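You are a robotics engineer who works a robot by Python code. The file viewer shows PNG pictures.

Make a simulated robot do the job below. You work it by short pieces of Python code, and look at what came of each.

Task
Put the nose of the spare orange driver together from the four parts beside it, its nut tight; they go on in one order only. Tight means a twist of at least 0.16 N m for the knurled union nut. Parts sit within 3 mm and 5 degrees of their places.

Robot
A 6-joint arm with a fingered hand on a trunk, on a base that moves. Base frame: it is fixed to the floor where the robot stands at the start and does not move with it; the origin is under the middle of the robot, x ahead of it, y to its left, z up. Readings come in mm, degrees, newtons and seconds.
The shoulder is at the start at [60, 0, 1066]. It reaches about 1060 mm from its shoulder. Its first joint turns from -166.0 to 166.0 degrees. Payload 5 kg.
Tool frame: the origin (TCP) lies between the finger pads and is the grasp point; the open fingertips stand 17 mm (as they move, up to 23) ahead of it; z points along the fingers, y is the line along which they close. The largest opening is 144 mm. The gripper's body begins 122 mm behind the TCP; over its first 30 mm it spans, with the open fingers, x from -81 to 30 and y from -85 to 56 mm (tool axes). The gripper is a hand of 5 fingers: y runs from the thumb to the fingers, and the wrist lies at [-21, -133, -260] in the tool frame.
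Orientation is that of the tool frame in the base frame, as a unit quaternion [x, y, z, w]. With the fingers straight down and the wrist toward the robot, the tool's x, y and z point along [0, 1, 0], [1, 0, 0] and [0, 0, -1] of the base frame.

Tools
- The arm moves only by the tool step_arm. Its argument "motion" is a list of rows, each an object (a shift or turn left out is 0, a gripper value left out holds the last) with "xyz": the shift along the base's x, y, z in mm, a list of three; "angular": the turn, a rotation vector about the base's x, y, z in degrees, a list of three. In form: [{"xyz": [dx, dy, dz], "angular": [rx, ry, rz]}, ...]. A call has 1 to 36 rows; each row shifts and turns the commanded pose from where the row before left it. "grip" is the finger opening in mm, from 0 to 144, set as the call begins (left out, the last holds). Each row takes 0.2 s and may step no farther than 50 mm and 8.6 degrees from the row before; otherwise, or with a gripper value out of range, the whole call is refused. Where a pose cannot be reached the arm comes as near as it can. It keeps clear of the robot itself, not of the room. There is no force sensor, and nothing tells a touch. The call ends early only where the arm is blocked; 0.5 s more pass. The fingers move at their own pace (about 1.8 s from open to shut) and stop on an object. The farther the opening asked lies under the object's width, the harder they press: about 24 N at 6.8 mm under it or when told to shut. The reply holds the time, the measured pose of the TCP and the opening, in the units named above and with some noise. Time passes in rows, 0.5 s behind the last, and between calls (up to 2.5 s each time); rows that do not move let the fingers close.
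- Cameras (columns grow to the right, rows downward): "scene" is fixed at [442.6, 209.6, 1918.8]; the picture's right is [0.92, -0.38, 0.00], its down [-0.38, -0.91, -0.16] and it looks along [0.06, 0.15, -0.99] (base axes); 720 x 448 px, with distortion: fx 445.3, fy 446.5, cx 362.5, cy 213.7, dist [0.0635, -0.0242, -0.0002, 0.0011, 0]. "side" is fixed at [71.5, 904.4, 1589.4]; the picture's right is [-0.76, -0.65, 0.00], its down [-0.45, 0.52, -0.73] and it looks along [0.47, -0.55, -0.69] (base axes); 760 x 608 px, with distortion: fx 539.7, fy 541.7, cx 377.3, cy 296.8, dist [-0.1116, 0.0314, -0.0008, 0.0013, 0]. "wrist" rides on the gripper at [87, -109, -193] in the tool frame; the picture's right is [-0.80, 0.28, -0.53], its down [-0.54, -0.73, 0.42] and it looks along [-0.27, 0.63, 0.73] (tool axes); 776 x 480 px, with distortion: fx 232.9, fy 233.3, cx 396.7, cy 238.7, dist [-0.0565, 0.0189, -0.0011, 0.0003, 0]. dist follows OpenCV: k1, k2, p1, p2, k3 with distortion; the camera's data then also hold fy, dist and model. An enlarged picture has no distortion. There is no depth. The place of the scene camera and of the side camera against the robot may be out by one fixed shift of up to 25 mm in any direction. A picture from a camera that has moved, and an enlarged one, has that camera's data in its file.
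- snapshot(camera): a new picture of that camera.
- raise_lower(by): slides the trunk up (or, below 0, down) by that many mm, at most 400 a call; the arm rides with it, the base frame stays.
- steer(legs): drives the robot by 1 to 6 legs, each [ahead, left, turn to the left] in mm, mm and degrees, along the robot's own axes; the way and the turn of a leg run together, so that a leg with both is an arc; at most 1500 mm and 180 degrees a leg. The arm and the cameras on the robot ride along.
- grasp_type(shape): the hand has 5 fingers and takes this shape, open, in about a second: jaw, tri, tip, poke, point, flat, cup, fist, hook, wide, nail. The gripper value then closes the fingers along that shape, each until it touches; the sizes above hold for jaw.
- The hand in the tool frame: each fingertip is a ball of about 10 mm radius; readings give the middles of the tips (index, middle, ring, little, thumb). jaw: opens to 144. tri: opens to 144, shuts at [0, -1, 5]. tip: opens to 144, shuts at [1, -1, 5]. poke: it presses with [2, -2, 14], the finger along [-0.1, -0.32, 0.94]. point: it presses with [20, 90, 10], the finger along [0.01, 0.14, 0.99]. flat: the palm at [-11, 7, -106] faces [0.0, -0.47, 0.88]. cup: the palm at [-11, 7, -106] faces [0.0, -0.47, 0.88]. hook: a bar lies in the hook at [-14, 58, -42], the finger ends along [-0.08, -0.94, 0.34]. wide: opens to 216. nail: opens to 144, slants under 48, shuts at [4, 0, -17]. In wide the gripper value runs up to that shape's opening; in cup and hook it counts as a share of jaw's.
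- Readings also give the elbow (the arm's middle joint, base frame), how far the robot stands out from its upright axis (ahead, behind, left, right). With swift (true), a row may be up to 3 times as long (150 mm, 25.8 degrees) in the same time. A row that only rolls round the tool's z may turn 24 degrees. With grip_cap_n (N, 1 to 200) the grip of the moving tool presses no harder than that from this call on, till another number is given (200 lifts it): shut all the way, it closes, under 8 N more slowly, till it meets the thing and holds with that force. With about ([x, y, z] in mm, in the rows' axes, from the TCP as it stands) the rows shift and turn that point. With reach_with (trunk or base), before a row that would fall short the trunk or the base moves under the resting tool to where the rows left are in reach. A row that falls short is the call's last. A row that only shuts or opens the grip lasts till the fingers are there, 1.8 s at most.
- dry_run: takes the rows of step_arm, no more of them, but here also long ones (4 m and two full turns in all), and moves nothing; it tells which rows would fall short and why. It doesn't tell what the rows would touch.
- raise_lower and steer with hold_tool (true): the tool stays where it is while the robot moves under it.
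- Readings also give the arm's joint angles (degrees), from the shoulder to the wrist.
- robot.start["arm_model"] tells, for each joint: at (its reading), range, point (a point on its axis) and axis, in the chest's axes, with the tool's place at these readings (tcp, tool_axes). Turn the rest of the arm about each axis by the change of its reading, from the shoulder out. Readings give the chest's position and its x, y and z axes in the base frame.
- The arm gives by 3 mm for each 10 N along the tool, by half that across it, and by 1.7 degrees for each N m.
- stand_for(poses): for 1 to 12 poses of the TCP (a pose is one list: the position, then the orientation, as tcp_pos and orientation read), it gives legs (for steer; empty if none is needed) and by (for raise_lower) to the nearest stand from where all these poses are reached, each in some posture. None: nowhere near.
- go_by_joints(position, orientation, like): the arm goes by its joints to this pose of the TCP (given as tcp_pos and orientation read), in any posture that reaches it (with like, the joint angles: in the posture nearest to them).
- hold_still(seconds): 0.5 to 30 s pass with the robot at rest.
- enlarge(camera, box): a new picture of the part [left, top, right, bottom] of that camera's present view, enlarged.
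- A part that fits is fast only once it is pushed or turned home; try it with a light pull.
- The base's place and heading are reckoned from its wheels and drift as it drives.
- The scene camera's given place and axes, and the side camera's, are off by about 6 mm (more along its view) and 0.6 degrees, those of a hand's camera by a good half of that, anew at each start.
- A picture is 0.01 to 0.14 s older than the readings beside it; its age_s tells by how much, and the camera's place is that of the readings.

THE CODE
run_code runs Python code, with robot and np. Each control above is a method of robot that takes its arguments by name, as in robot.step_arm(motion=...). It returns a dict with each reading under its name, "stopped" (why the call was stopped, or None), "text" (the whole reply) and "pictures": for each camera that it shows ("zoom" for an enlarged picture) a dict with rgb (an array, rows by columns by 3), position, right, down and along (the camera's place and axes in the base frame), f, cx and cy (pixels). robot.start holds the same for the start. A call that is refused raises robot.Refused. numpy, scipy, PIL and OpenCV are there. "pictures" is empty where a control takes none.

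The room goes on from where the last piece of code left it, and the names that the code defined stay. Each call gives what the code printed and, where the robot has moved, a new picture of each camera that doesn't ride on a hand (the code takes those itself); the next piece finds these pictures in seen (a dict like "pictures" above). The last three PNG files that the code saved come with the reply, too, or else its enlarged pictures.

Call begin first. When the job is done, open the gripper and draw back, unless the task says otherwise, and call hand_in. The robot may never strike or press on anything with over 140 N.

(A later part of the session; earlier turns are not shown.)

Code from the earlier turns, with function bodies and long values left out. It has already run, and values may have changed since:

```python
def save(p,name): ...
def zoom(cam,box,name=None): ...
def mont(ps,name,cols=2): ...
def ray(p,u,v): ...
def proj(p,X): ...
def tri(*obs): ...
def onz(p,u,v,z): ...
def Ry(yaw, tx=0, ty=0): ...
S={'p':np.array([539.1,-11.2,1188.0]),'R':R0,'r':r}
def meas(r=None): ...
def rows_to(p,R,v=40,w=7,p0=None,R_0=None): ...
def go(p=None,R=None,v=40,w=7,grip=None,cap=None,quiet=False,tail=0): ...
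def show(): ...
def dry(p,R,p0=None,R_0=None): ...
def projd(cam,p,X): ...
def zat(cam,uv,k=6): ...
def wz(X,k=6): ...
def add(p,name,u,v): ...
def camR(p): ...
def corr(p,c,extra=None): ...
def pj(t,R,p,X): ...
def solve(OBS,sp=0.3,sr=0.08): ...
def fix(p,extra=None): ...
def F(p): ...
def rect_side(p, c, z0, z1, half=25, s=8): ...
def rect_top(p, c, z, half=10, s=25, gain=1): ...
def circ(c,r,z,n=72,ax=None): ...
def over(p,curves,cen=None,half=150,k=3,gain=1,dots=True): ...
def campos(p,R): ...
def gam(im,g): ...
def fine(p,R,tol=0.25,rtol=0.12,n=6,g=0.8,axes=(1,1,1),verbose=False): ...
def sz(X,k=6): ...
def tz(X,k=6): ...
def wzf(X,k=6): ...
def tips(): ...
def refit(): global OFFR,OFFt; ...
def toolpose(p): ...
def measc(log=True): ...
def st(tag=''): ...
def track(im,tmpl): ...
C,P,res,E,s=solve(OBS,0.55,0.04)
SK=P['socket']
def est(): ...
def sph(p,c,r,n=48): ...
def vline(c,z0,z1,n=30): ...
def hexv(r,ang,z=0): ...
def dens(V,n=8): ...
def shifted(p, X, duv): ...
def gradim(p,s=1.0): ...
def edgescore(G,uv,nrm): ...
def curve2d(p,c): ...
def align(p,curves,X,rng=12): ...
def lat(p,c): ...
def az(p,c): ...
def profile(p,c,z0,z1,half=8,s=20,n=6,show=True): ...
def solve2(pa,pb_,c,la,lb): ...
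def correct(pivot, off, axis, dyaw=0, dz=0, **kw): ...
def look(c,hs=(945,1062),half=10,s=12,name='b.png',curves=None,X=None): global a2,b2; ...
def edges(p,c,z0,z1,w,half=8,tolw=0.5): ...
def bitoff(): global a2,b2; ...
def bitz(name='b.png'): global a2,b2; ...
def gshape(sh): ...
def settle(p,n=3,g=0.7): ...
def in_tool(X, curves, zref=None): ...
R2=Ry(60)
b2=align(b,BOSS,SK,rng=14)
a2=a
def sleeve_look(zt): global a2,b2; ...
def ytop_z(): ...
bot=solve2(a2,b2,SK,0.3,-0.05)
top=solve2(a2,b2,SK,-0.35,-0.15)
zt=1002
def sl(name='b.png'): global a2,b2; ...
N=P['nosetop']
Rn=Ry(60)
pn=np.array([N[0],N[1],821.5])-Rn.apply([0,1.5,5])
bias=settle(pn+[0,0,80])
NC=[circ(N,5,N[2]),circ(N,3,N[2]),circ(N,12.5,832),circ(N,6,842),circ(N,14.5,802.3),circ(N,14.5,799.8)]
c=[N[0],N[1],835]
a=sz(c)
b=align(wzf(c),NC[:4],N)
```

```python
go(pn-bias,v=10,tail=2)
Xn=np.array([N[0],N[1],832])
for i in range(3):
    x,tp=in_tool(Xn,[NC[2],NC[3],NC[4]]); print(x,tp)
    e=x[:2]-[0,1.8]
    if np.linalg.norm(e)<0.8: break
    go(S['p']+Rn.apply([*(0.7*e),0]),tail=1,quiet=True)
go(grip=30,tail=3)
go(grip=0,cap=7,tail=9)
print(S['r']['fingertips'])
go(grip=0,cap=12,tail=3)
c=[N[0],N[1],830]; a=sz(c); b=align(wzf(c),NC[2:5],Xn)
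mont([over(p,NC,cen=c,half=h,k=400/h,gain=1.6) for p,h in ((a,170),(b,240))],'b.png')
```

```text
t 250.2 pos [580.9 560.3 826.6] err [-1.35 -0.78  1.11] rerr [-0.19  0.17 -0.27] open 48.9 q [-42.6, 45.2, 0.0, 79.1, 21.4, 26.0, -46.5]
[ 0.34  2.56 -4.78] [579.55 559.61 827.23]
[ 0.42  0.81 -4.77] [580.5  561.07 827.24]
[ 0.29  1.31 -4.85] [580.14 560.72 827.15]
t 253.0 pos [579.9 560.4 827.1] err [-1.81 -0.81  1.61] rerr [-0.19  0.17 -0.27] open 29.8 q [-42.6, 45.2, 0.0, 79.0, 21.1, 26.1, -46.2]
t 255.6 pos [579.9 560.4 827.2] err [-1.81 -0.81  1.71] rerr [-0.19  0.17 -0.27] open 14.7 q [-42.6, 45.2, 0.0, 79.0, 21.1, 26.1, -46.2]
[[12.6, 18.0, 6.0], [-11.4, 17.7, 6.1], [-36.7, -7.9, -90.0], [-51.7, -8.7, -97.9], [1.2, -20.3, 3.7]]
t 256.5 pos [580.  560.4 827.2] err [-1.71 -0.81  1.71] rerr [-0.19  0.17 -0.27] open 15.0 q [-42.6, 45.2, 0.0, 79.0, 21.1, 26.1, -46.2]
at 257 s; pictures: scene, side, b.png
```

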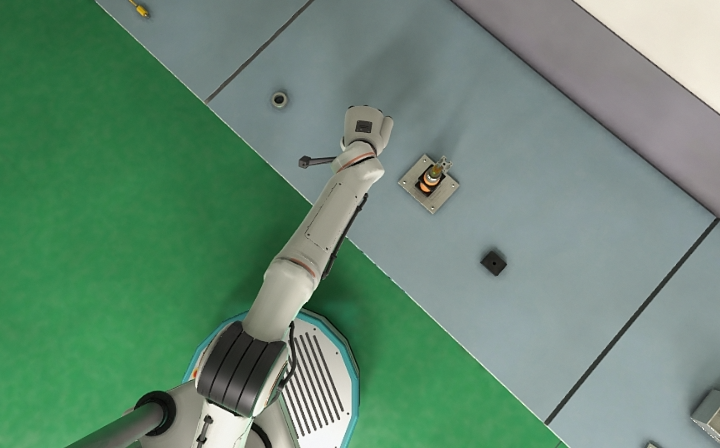

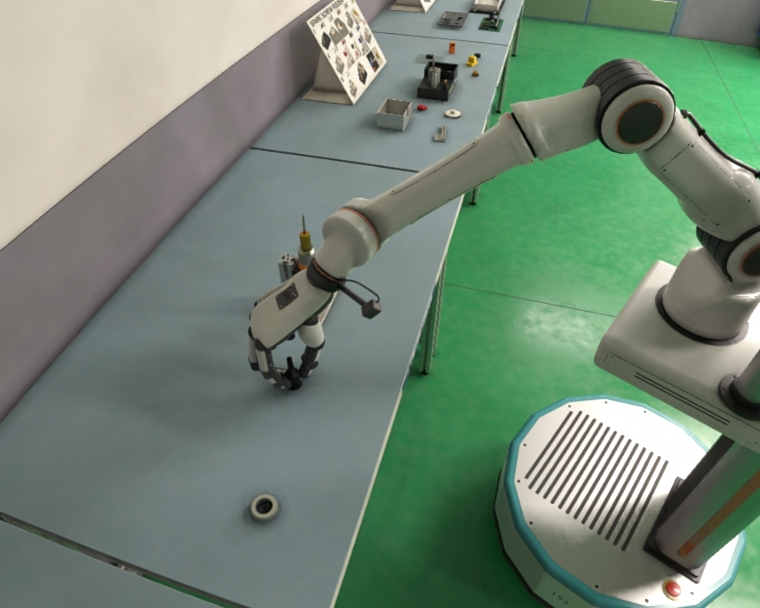

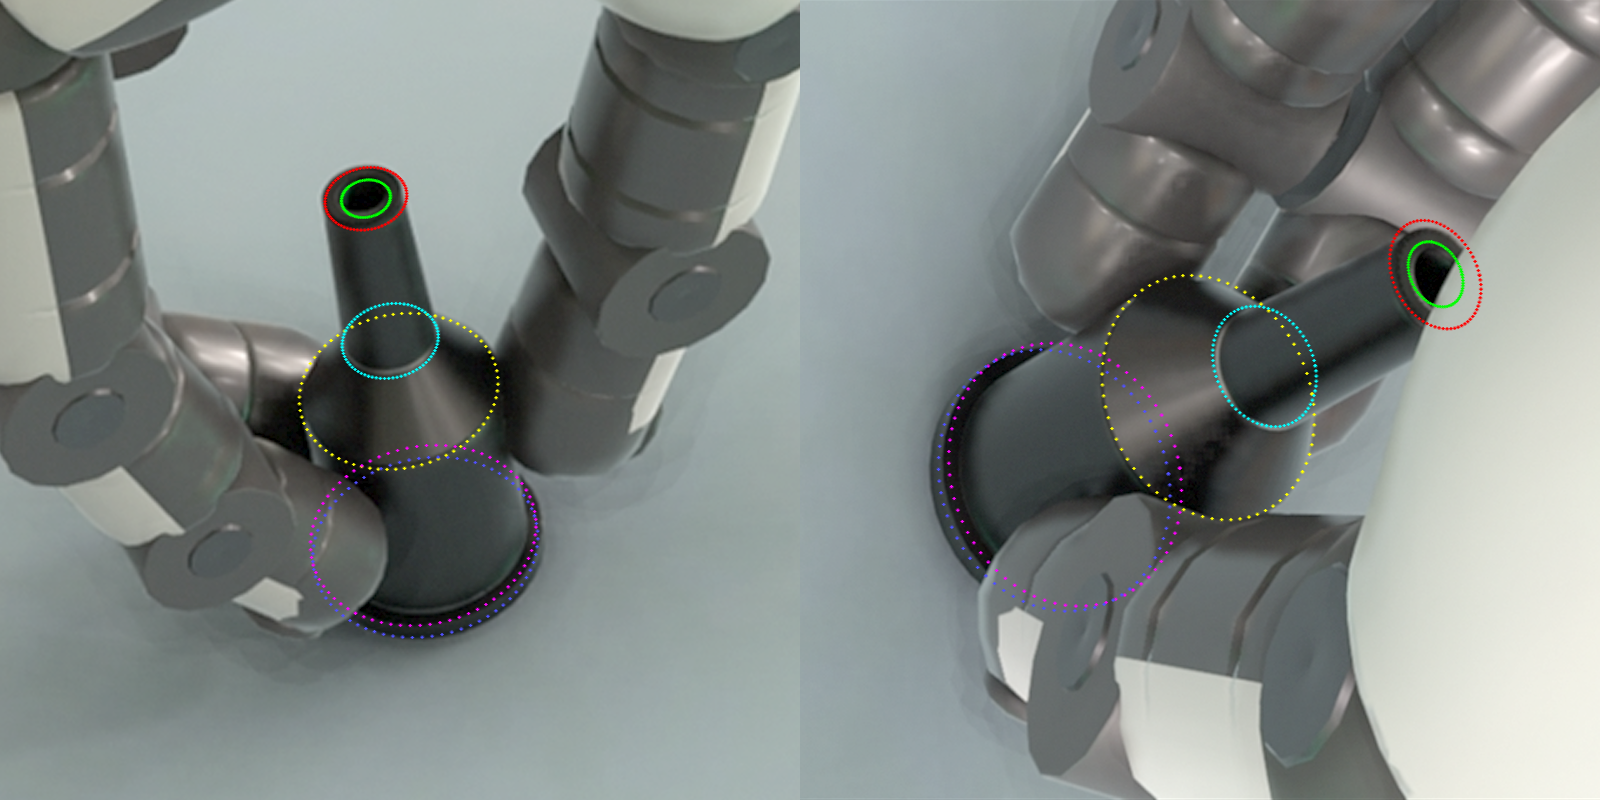

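```python
go(S['p']+[0,0,20],v=4,tail=1)
assert S['r']['opening']>11
go([S['p'][0],S['p'][1],1090],v=20)
p3=np.array([SK[0],SK[1],1032])-R2.apply([0.3,1.5,27.4])-[-1.2,0,1.5]
go([p3[0],p3[1],1090],R2,v=20,w=3)
go(p3,v=6,tail=2)
DRV=[circ(SK,14.5,949),circ(SK,9,981)]
def nose_look(zb,z0=935,z1=None,half=20,s=9):
    global a2,b2
    c=np.array([SK[0],SK[1],zb+20]); a2=sz(c); b2=align(wzf(c-[0,0,10]),DRV,SK,rng=12); print('duv',b2['duv'])
    mont([gam(rect_side(p,SK,z0,z1 or zb+82,half,s),1.5) for p in (a2,b2)],'b.png')
    print('side flange',profile(a2,SK,zb+0.5,zb+2.5,18,n=4),'body',profile(a2,SK,zb+8,zb+12,18,n=4),'tube',profile(a2,SK,zb+62,zb+66,9,n=4))
    print('wrist flange',profile(b2,SK,zb+0.5,zb+2.5,18,n=4),'body',profile(b2,SK,zb+12,zb+16,18,n=4),'tube',profile(b2,SK,zb+56,zb+60,9,n=5))
nose_look(1032,960)
```

```text
t 258.1 pos [580.4 561.1 846.9] err [-1.31 -0.11  1.41] rerr [-0.19  0.17 -0.27] open 15.0 q [-42.6, 43.6, 0.0, 78.6, 18.6, 28.1, -44.6]
t 261.2 pos [ 581.6  560.5 1091.9] err [-0.11 -0.71  1.9 ] rerr [-0.19  0.17 -0.27] open 15.3 q [-42.5, 33.6, 0.0, 59.8, -3.1, 60.4, -38.3]
t 263.9 pos [ 699.5  393.7 1091.6] err [-1.11 -0.14  1.6 ] rerr [ 0.09  0.33 -0.13] open 15.7 q [-24.2, 35.3, 0.0, 57.2, 5.4, 68.8, -61.8]
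t 265.5 pos [ 701.3  392.9 1060.3] err [ 0.69 -0.94  2.4 ] rerr [-0.16  0.28 -0.27] open 14.0 q [-24.2, 35.1, 0.0, 61.9, 8.2, 63.8, -62.4]
duv [-2.4 -3.2]
side flange [(-8.1, -56), (12.5, 65), (13.15, -66), (15.0, 398)] body [(-16.1, -48), (-15.1, -126), (-4.05, -166), (12.75, 300)] tube [(-6.9, 21), (-6.25, -375), (3.95, 433), (4.65, -29)]
wrist flange [(-14.35, -589), (-12.5, 264), (6.15, 151), (15.65, 69)] body [(-12.45, 104), (-11.9, -419), (5.35, 85), (12.45, 81)] tube [(-6.85, 58), (-4.6, -39), (-3.45, -98), (2.05, -39), (7.1, 346)]
at 266 s; pictures: scene, side, b.png
```

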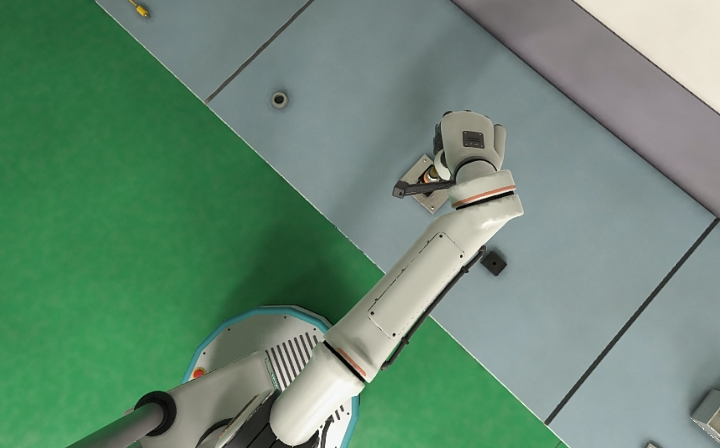

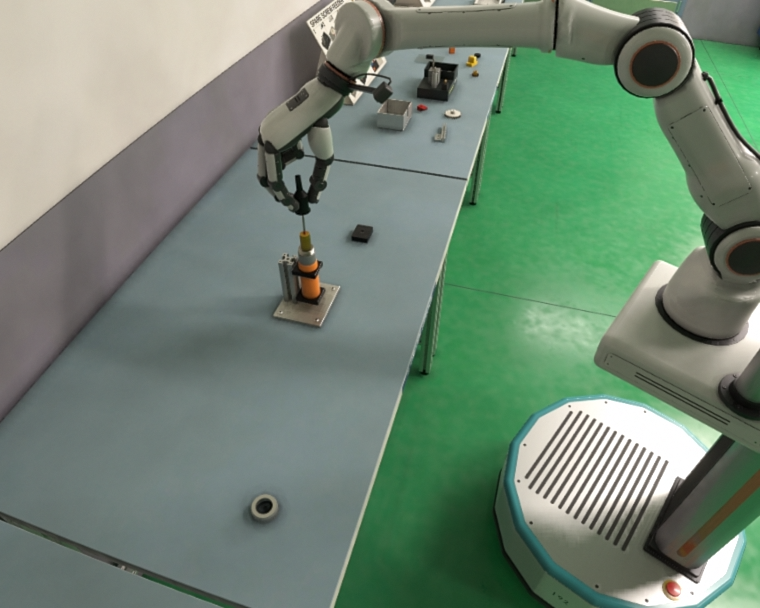

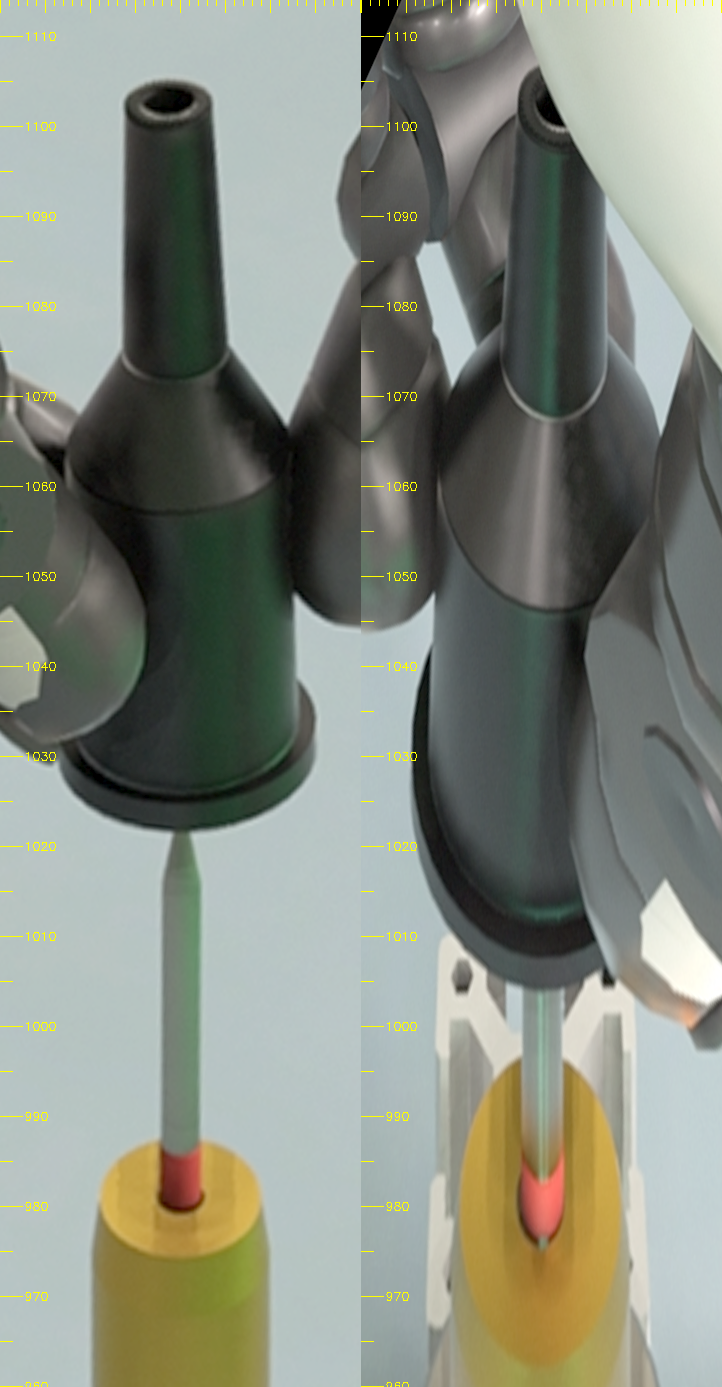

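```python
bot=solve2(a2,b2,SK,0.62,0.08); top=solve2(a2,b2,SK,-1.15,1.98)
correct([SK[0]+bot[0],SK[1]+bot[1],1032],bot,[*(top-bot),64],dz=-6,v=2,w=1,quiet=True)
go(S['p']+[0,0,-22],v=3,tail=1)
nose_look(1004.5,945)
```

```text
t 268.8 pos [ 698.5  392.7 1032. ] err [-1.28 -1.72  2.06] rerr [-0.05 -0.07 -0.38] open 14.9 q [-25.1, 32.8, 0.0, 69.7, 11.5, 54.2, -62.6]
duv [-7.6  0.2]
side flange [(-14.95, -109), (-5.35, -93), (13.3, -130), (15.15, 404)] body [(-16.5, -49), (-15.4, -51), (-3.1, -133), (13.25, 281)] tube [(-4.25, 19), (-3.5, -335), (6.55, 433), (7.25, -40)]
wrist flange [(-14.2, -573), (-12.5, 308), (5.85, 143), (11.35, -71)] body [(-13.8, 57), (-13.05, 101), (-12.6, -238), (12.05, 65)] tube [(-8.7, 40), (-6.15, -113), (-0.7, -40), (4.3, 180), (5.15, 69)]
at 269 s; pictures: scene, side, b.png
```

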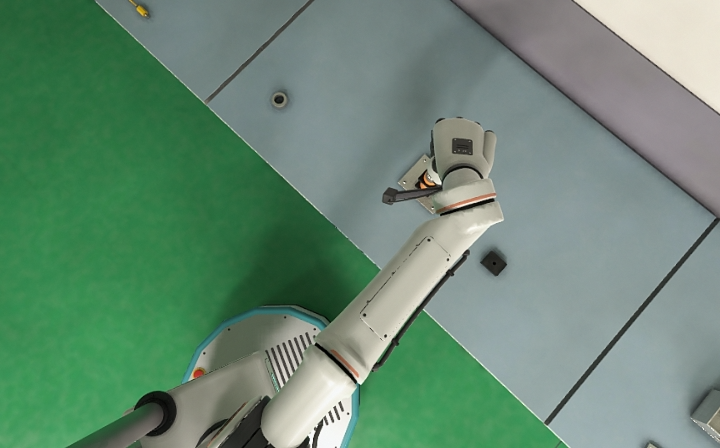

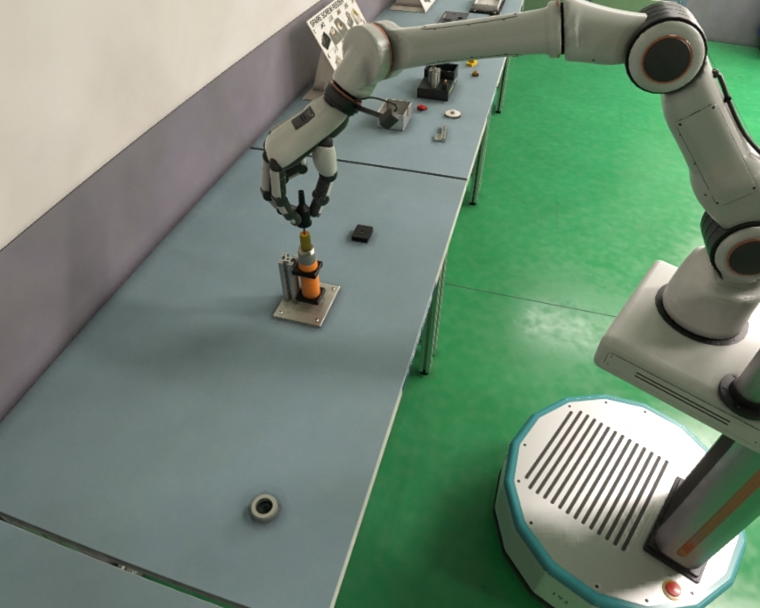

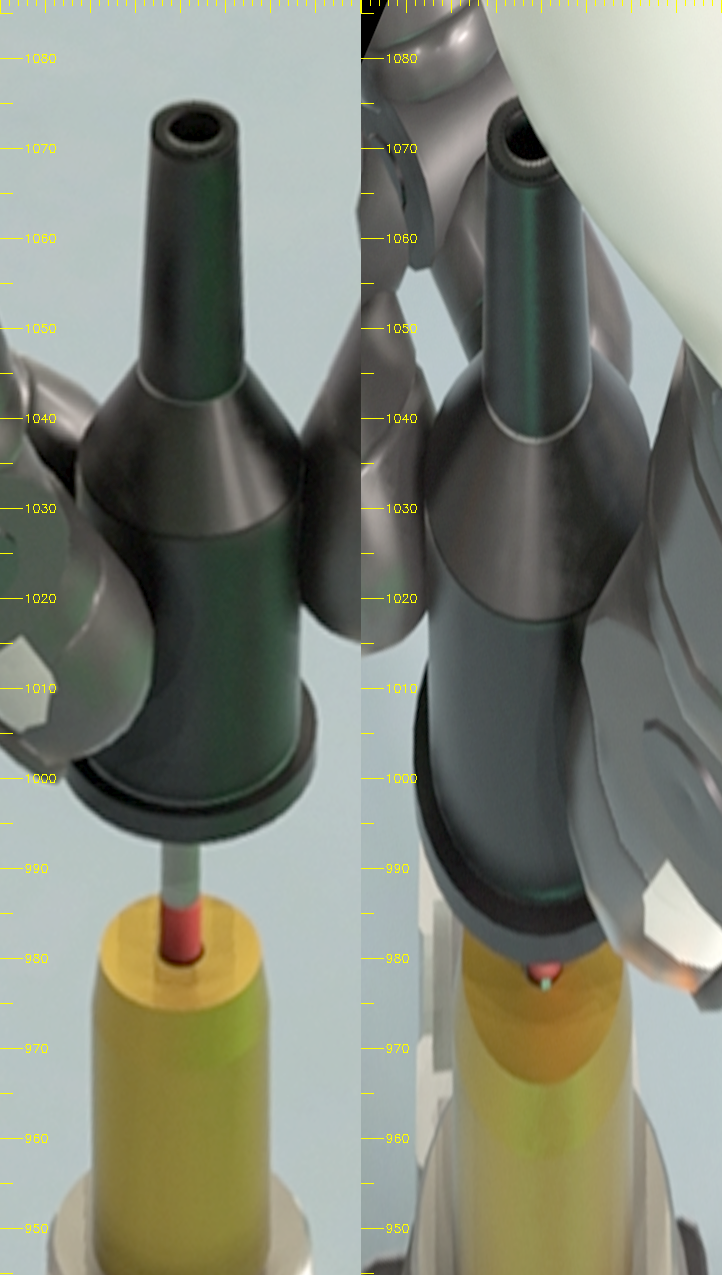

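```python
bot=solve2(a2,b2,SK,0.7,0.1); top=solve2(a2,b2,SK,1.45,-1.0)
correct([SK[0]+bot[0],SK[1]+bot[1],1003],0.8*bot,[*(0.9*(top-bot)),62],dz=-5,v=2,w=1,quiet=True)
go(S['p']+[0,0,-7],v=2,tail=1)
nose_look(991,940)
```

```text
t 270.9 pos [ 700.5  394.5 1020.3] err [-0.51  0.01  2.39] rerr [-0.08  0.   -0.27] open 14.9 q [-24.8, 34.4, 0.0, 68.7, 12.4, 54.9, -63.3]
duv [-7.8 -0.8]
side flange [(-9.6, -71), (10.0, 58), (10.9, -73), (12.9, 332)] body [(-17.4, -46), (-16.45, -103), (-5.55, -184), (11.1, 232)] tube [(-7.1, 25), (-6.4, -364), (3.9, 421), (4.6, -29)]
wrist flange [(-14.45, -577), (-12.45, 122), (5.35, -71), (5.8, 150)] body [(-13.05, -183), (-12.4, -112), (4.25, 218), (16.35, 40)] tube [(-7.0, 51), (-5.7, -175), (4.85, 157), (5.25, -133), (7.3, 86)]
at 271 s; pictures: scene, side, b.png
```

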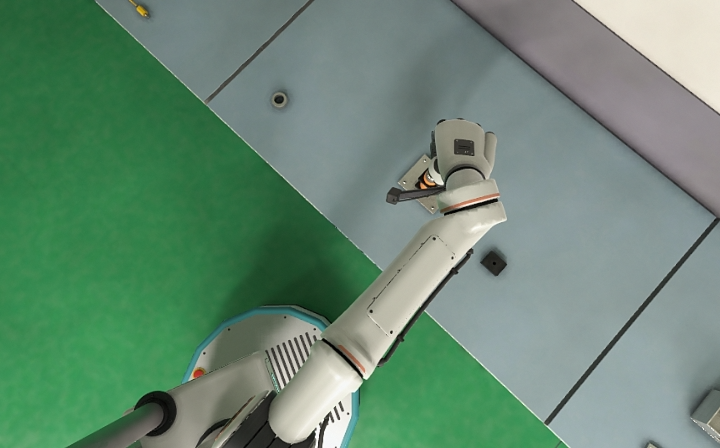

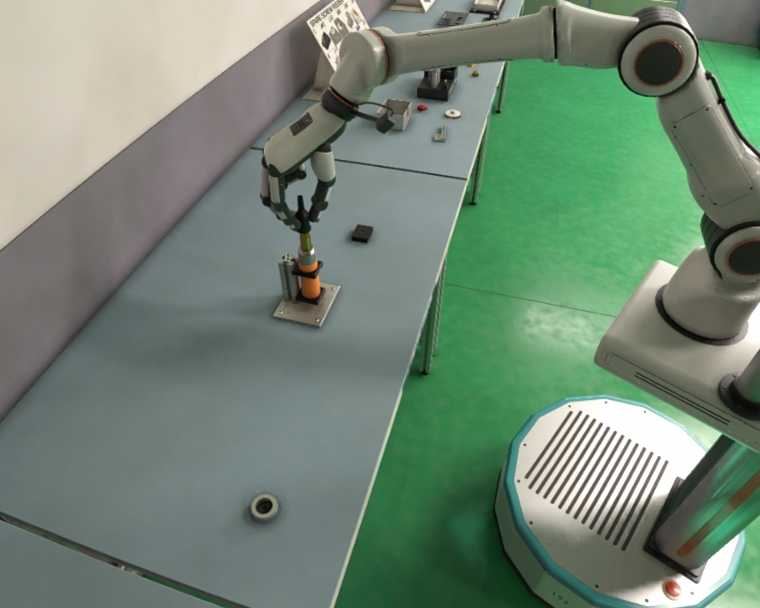

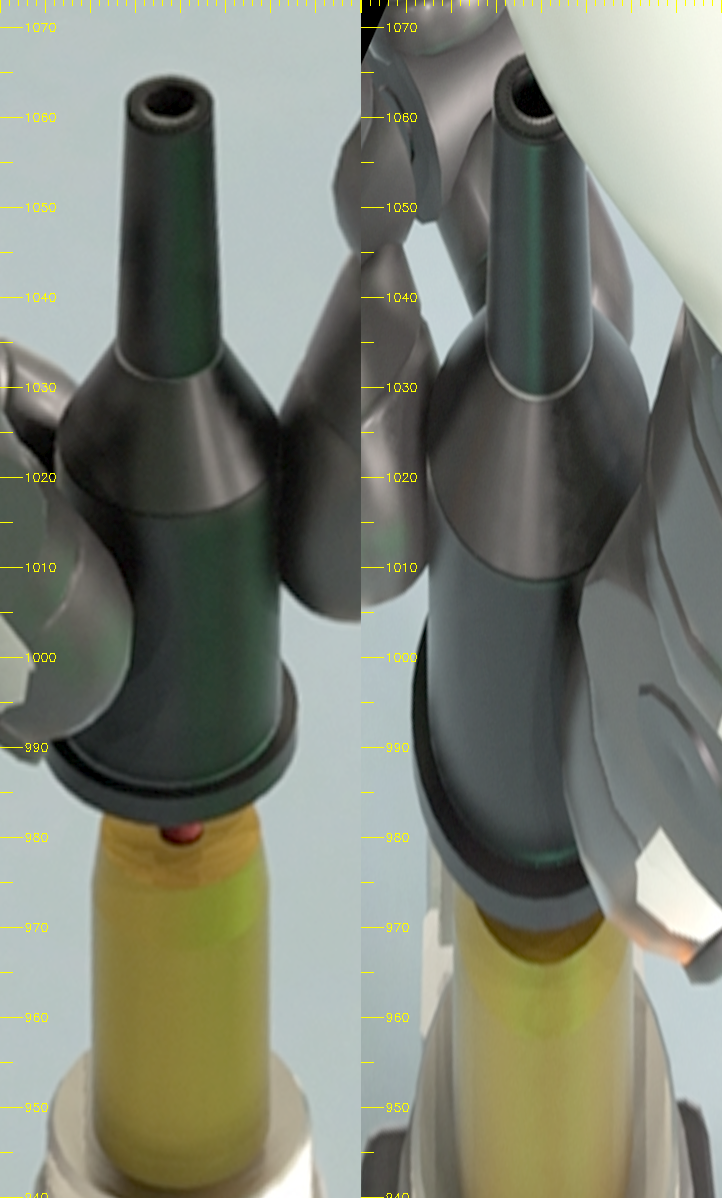

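```python
def nose_meas(zb):
    global a2,b2
    c=np.array([SK[0],SK[1],zb+20]); a2=sz(c); b2=align(wzf(c-[0,0,10]),[circ(SK,14.5,949)],SK,rng=12)
    mont([gam(rect_side(p,SK,925,zb+82,20,9),1.5) for p in (a2,b2)],'b.png')
    fs=max(profile(a2,SK,zb+0.5,zb+2.5,18,n=4),key=lambda x:x[1]*(x[0]>10))[0]-14.4
    ts=edges(a2,SK,zb+62,zb+66,10.2,9)
    fw=min(profile(b2,SK,zb+0.5,zb+2.5,18,n=4),key=lambda x:x[1]*(x[0]<-10))[0]+14.4
    try: tw=edges(b2,SK,zb+54,zb+58,10.6,9)
    except Exception: tw=np.nan
    im=rect_side(a2,SK,zb+55,zb+90,3,10)[15:,28:33].astype(float).mean((1,2)); ztop=zb+90-(15+np.nonzero(im<0.6*im[:20].mean())[0].min())/10
    el=np.arctan2(a2['position'][2]-ztop,np.linalg.norm(a2['position'][:2]-SK[:2])); z=ztop-4.9*np.tan(el)-70
    print('cmd',S['p'],'duv',b2['duv'],'side',round(fs,2),round(ts,2),'wrist',round(fw,2),round(tw,2),'bottom',round(z,1),'lag',round(z-S['p'][2]+26.4,1))
    return solve2(a2,b2,SK,fs,fw),z
off=solve2(a2,b2,SK,-1.4,-0.4); zb=991.5
for i in range(8):
    dz=0.9*(983.5-zb)
    go(S['p']+[-0.55*off[0],-0.55*off[1],dz],v=2,tail=1,quiet=True)
    off,zb=nose_meas(zb+dz)
    if np.linalg.norm(off)<0.5 and zb<985: break
for i in range(3):
    go(S['p']+[0,0,-3.5],v=1.75,tail=1,quiet=True); off,zb=nose_meas(zb-3.5)
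    if zb-S['p'][2]+26.4>2.2: break
```

```text
cmd [ 700.39  394.01 1010.71] duv [-1.6 -0.4] side 0.65 0.83 wrist -0.5 -0.77 bottom 983.0 lag -1.3
cmd [ 701.    393.96 1011.14] duv [ 1.6 -3.6] side 0.55 0.8 wrist -0.4 0.12 bottom 984.4 lag -0.4
cmd [ 701.52  393.92 1010.35] duv [6.6 4.2] side 0.0 0.25 wrist -0.15 0.33 bottom 984.2 lag 0.3
cmd [ 701.52  393.92 1006.85] duv [ 9.6 -2. ] side 0.2 0.38 wrist 0.25 0.67 bottom 980.0 lag -0.4
cmd [ 701.52  393.92 1003.35] duv [1.2 1.6] side -0.8 -1.15 wrist 0.25 -1.1 bottom 975.9 lag -1.0
cmd [701.52 393.92 999.85] duv [11.  -1.8] side -0.1 -0.38 wrist 0.95 0.42 bottom 973.7 lag 0.2
at 276 s; pictures: scene, side, b.png
```

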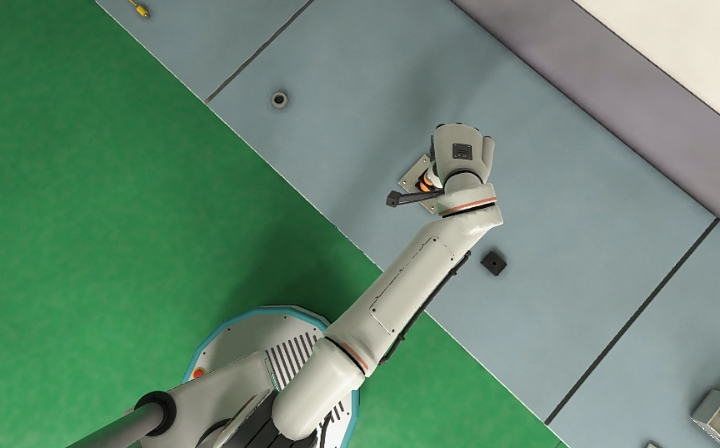

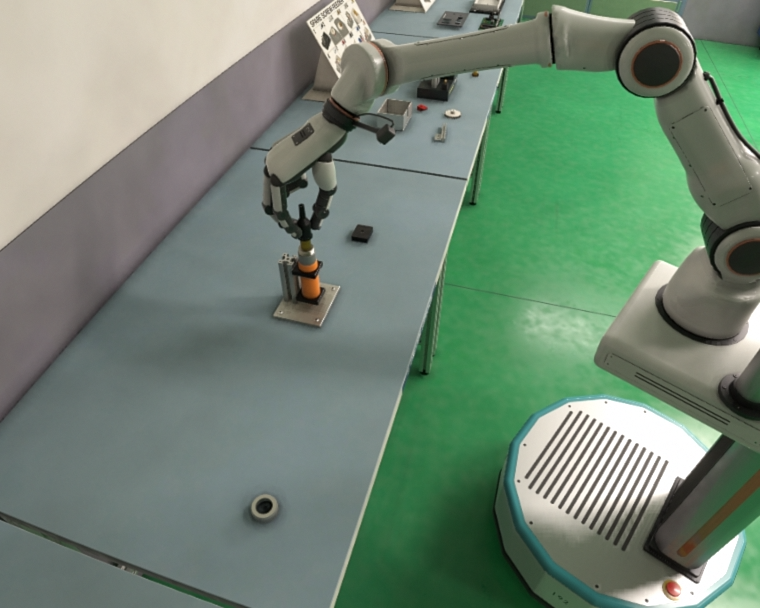

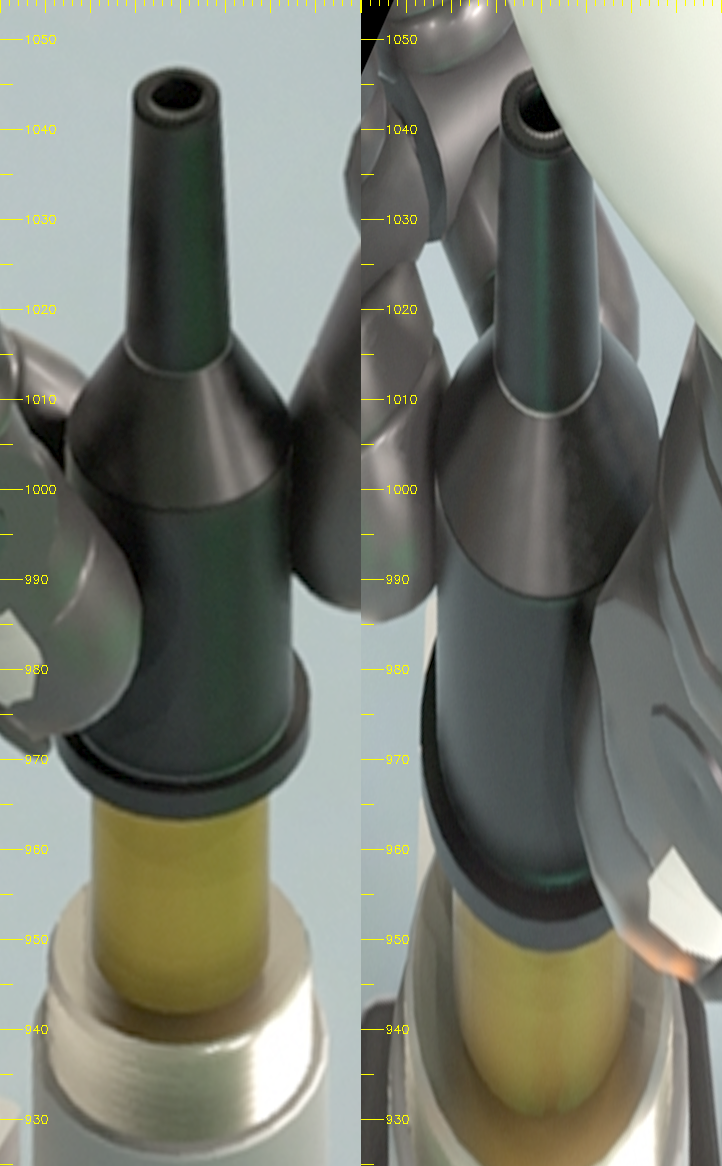

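```python
for i in range(10):
    dz=-4 if zb>956 else -2
    go(S['p']+[0,0,dz],v=2,tail=1,quiet=True); off,zb=nose_meas(max(zb+dz,949))
    if zb-S['p'][2]+26.4>2.2: break
```

```text
cmd [701.52 393.92 995.85] duv [-1.2  2. ] side -0.4 -1.0 wrist 0.85 0.27 bottom 969.0 lag -0.4
cmd [701.52 393.92 991.85] duv [-3.6  4.2] side -0.45 -1.15 wrist 0.75 -0.25 bottom 964.6 lag -0.8
cmd [701.52 393.92 987.85] duv [1.2 8. ] side -0.25 -0.92 wrist 0.7 0.17 bottom 961.0 lag -0.4
cmd [701.52 393.92 983.85] duv [-0.4  6.2] side -0.5 -1.2 wrist 0.3 -0.45 bottom 956.6 lag -0.9
cmd [701.52 393.92 979.85] duv [2.2 6.4] side -0.05 -1.03 wrist 0.7 0.0 bottom 953.0 lag -0.4
cmd [701.52 393.92 977.85] duv [2.8 5.6] side -0.15 0.08 wrist 0.65 0.35 bottom 950.7 lag -0.7
cmd [701.52 393.92 975.85] duv [-3.8  1.8] side -0.3 -0.17 wrist -0.1 -0.3 bottom 949.4 lag -0.0
cmd [701.52 393.92 973.85] duv [0.8 9.2] side -0.3 -0.38 wrist -0.1 -0.18 bottom 949.4 lag 2.0
cmd [701.52 393.92 971.85] duv [ 1.2 10. ] side -0.3 -0.38 wrist -0.15 -0.27 bottom 949.4 lag 4.0
at 283 s; pictures: scene, side, b.png
```

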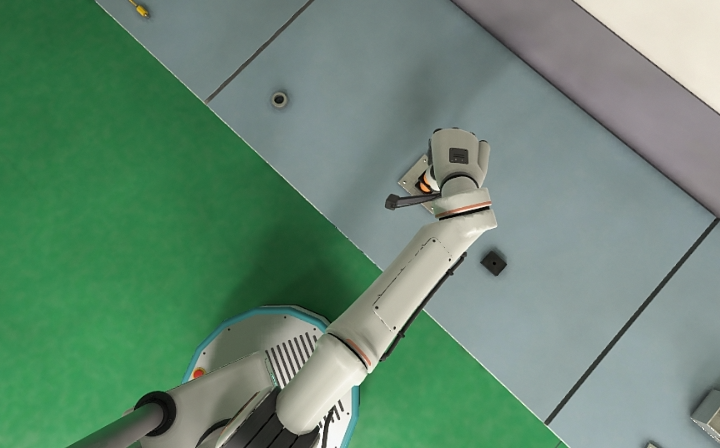

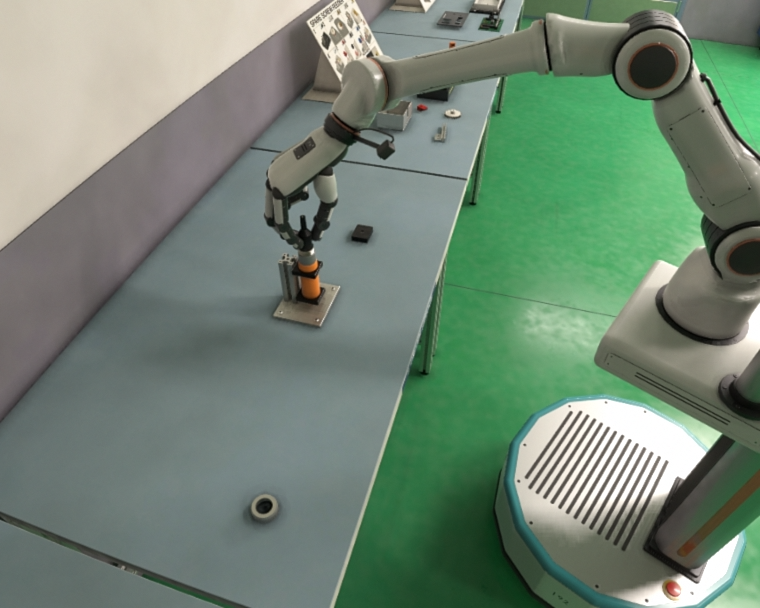

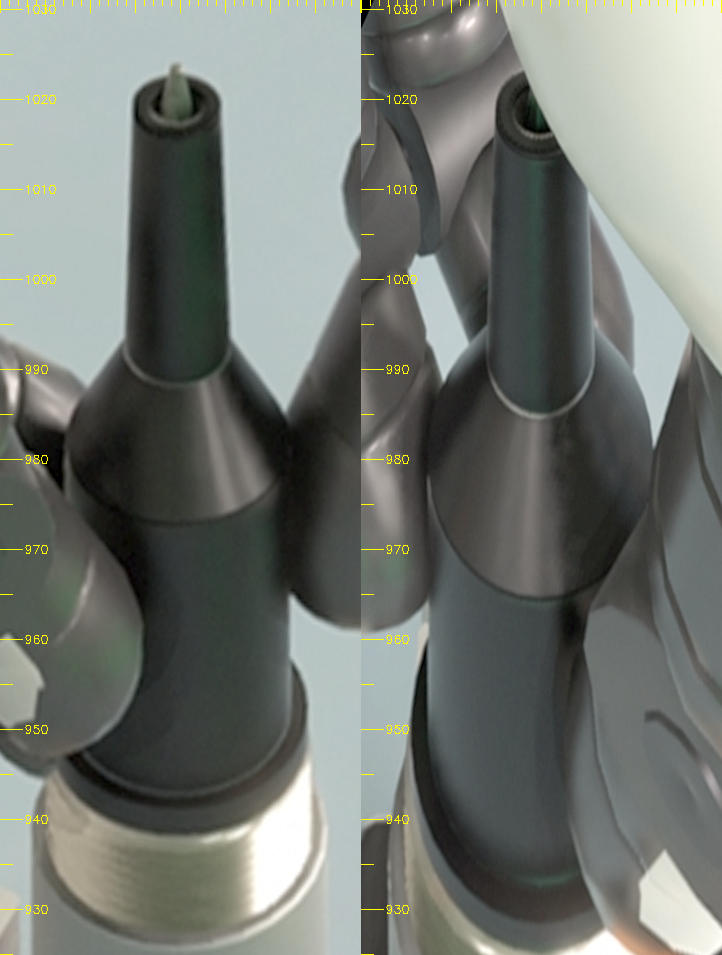

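```python
go(S['p']+[0,0,4],v=2,quiet=True)
go(grip=50,tail=5)
go(S['p']+[0,0,90],v=10)
nose_meas(949)
U=P['nuttop']; Ru=Ry(60)
pu=np.array([U[0],U[1],811.5])-Ru.apply([0,1.0,5])
print(dry(pu,Ru))
go([U[0],U[1],1065],Ru,quiet=True)
go(pu+[0,0,40],grip=62,v=25,tail=1)
bias=settle(pu+[0,0,40])
UC=[circ(U,12.8,U[2]),circ(U,18.5,U[2]),circ(U,20.3,U[2]-2.2),circ(U,20.3,799.8),circ(U,12.8,U[2]-5)]
c=[U[0],U[1],810]; a=sz(c); b=align(wzf(c),UC[:2],U)
mont([over(p,UC,cen=c,half=h,k=400/h) for p,h in ((a,140),(b,160))],'a.png')
print(S['r']['fingertips'])
```

```text
t 286.2 pos [700.6 394.3 976.5] err [-0.92  0.38  0.65] rerr [ 0.   -0.14 -0.37] open 49.6 q [-24.7, 35.8, 0.0, 72.7, 16.6, 49.3, -65.4]
t 288.5 pos [ 699.5  392.8 1068.1] err [-2.02 -1.12  2.25] rerr [ 0.   -0.14 -0.37] open 49.6 q [-24.6, 33.4, 0.0, 63.6, 8.2, 61.5, -62.0]
cmd [ 701.52  393.92 1065.85] duv [6.4 0.8] side -0.05 -0.03 wrist 0.0 -0.08 bottom 949.3 lag -90.1
every row is in reach
fingertips at the last pose, as now bent (base frame): [[444.0, 791.0, 812.0], [467.0, 778.0, 812.0], [464.0, 728.0, 897.0], [478.0, 719.0, 906.0], [420.0, 723.0, 814.0]]
t 293.8 pos [437.7 752.8 856.8] err [-2.25 -1.87  0.3 ] rerr [ 0.25  0.05 -0.13] open 60.2 q [-62.2, 54.5, 0.0, 57.9, -11.5, 35.1, -4.9]
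settle [439.28 756.31 856.7 ] err [-0.67  1.64  0.2 ] bias [-2.32 -1.88  0.24]
[[12.6, 41.7, 6.3], [-13.0, 41.1, 6.3], [-35.2, -10.4, -79.0], [-51.9, -10.5, -88.1], [0.2, -42.0, 3.5]]
at 296 s; pictures: scene, side, b.png, a.png
```

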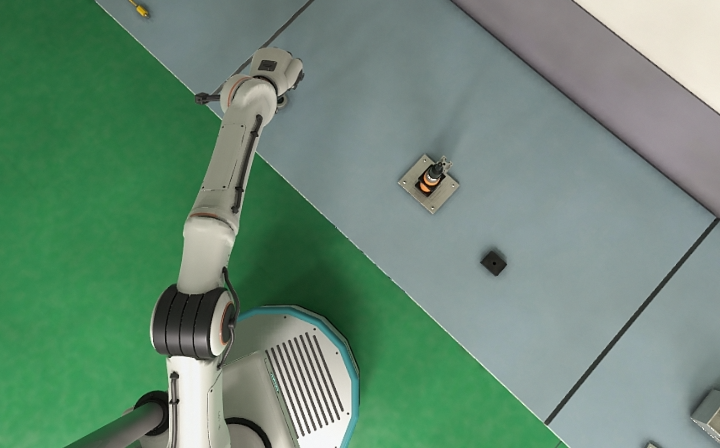

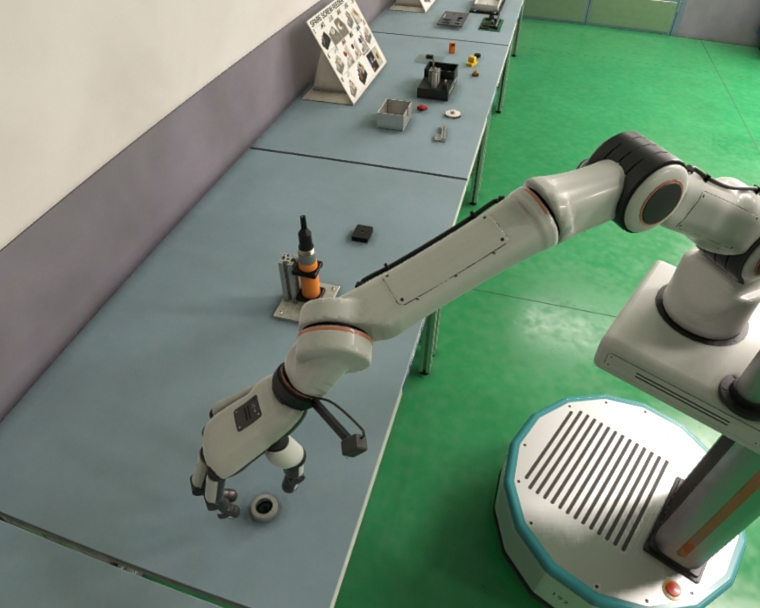

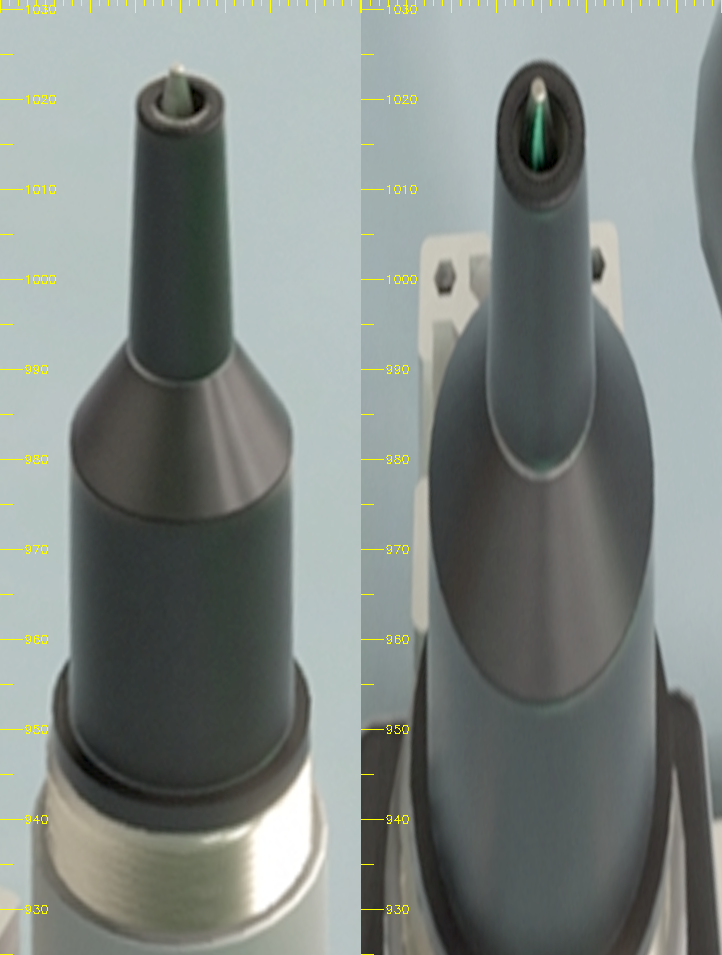

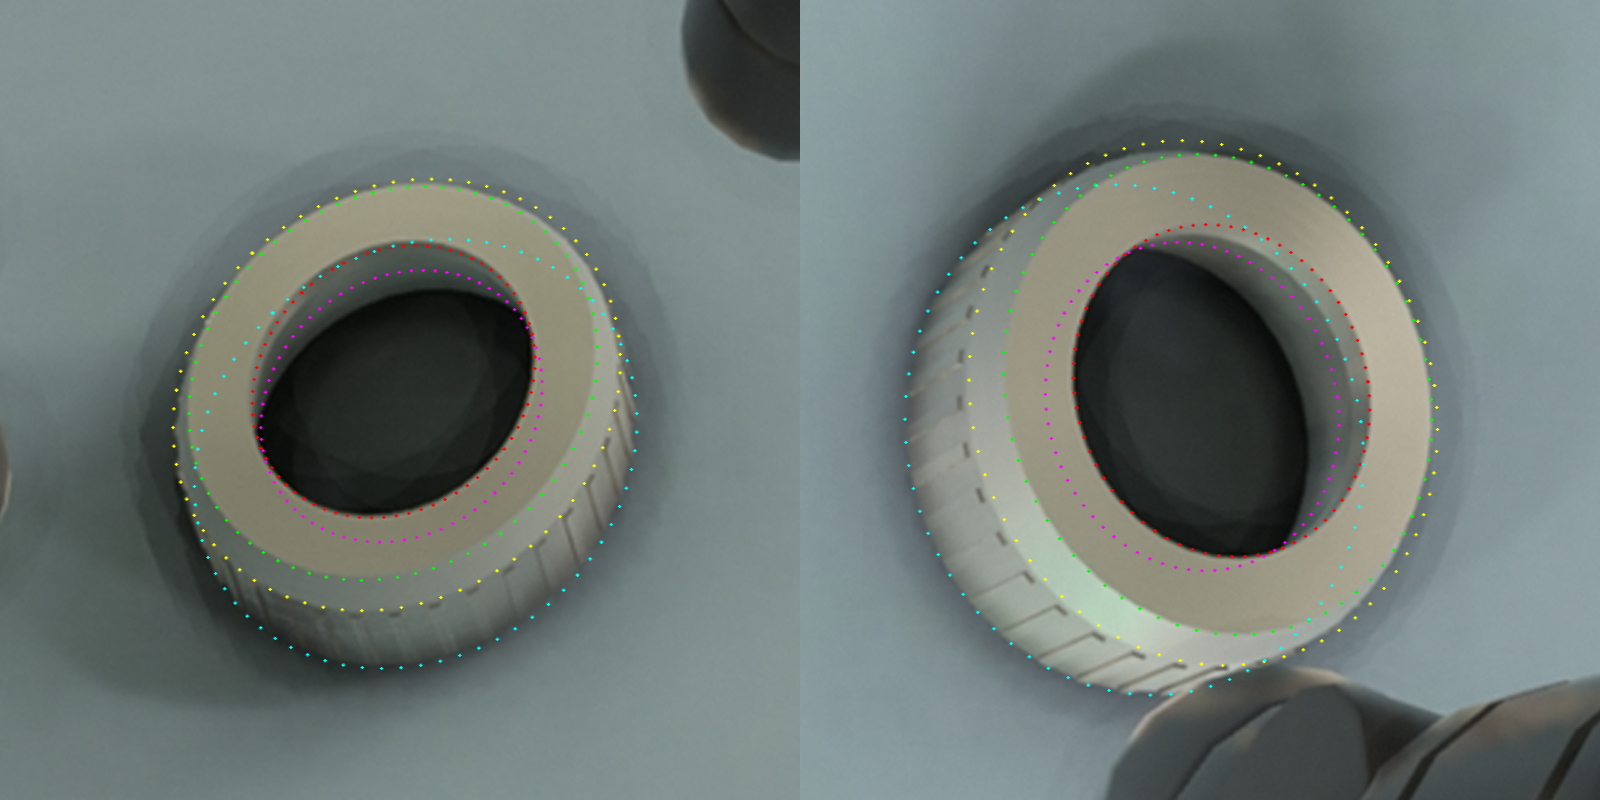

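```python
pu=np.array([U[0],U[1],816.6])-Ru.apply([0,1.0,0])
go(pu-bias+[0,0,6],grip=52,v=8,tail=2)
bias=settle(pu+[0,0,6],n=3)
go(pu-bias,v=2,tail=2)
for i in range(3):
    x,tp=in_tool(U,UC[:2]); print(x,tp)
    e=x[:2]-[0,1.0]
    if np.linalg.norm(e)<0.8: break
    go(S['p']+Ru.apply([*(0.7*e),0]),tail=1,quiet=True)
print(S['r']['fingertips'])
c=[U[0],U[1],810]; a=sz(c); b=align(wzf(c),UC[:2],U)
mont([over(p,UC[:2],cen=c,half=h,k=400/h) for p,h in ((a,200),(b,240))],'a.png')
```

```text
t 297.2 pos [438.7 755.8 821.8] err [-3.56 -0.74 -0.56] rerr [ 0.25  0.05 -0.13] open 52.3 q [-62.2, 57.6, 0.0, 57.5, -10.8, 32.0, -3.9]
settle [439.67 754.18 823.34] err [-0.28 -0.49  0.74] bias [-2.87 -2.1   0.64]
t 300.0 pos [439.6 756.  816.8] err [-3.21 -0.77  0.84] rerr [ 0.25  0.05 -0.13] open 52.3 q [-62.1, 58.1, 0.0, 57.3, -10.7, 31.7, -3.9]
[-0.31  0.55  3.36] [439.9  755.2  817.53]
[[11.5, 35.9, 7.0], [-13.6, 36.7, 6.1], [-34.7, -10.4, -78.2], [-50.4, -10.5, -87.8], [0.0, -36.7, 4.1]]
at 300 s; pictures: scene, side, a.png
```

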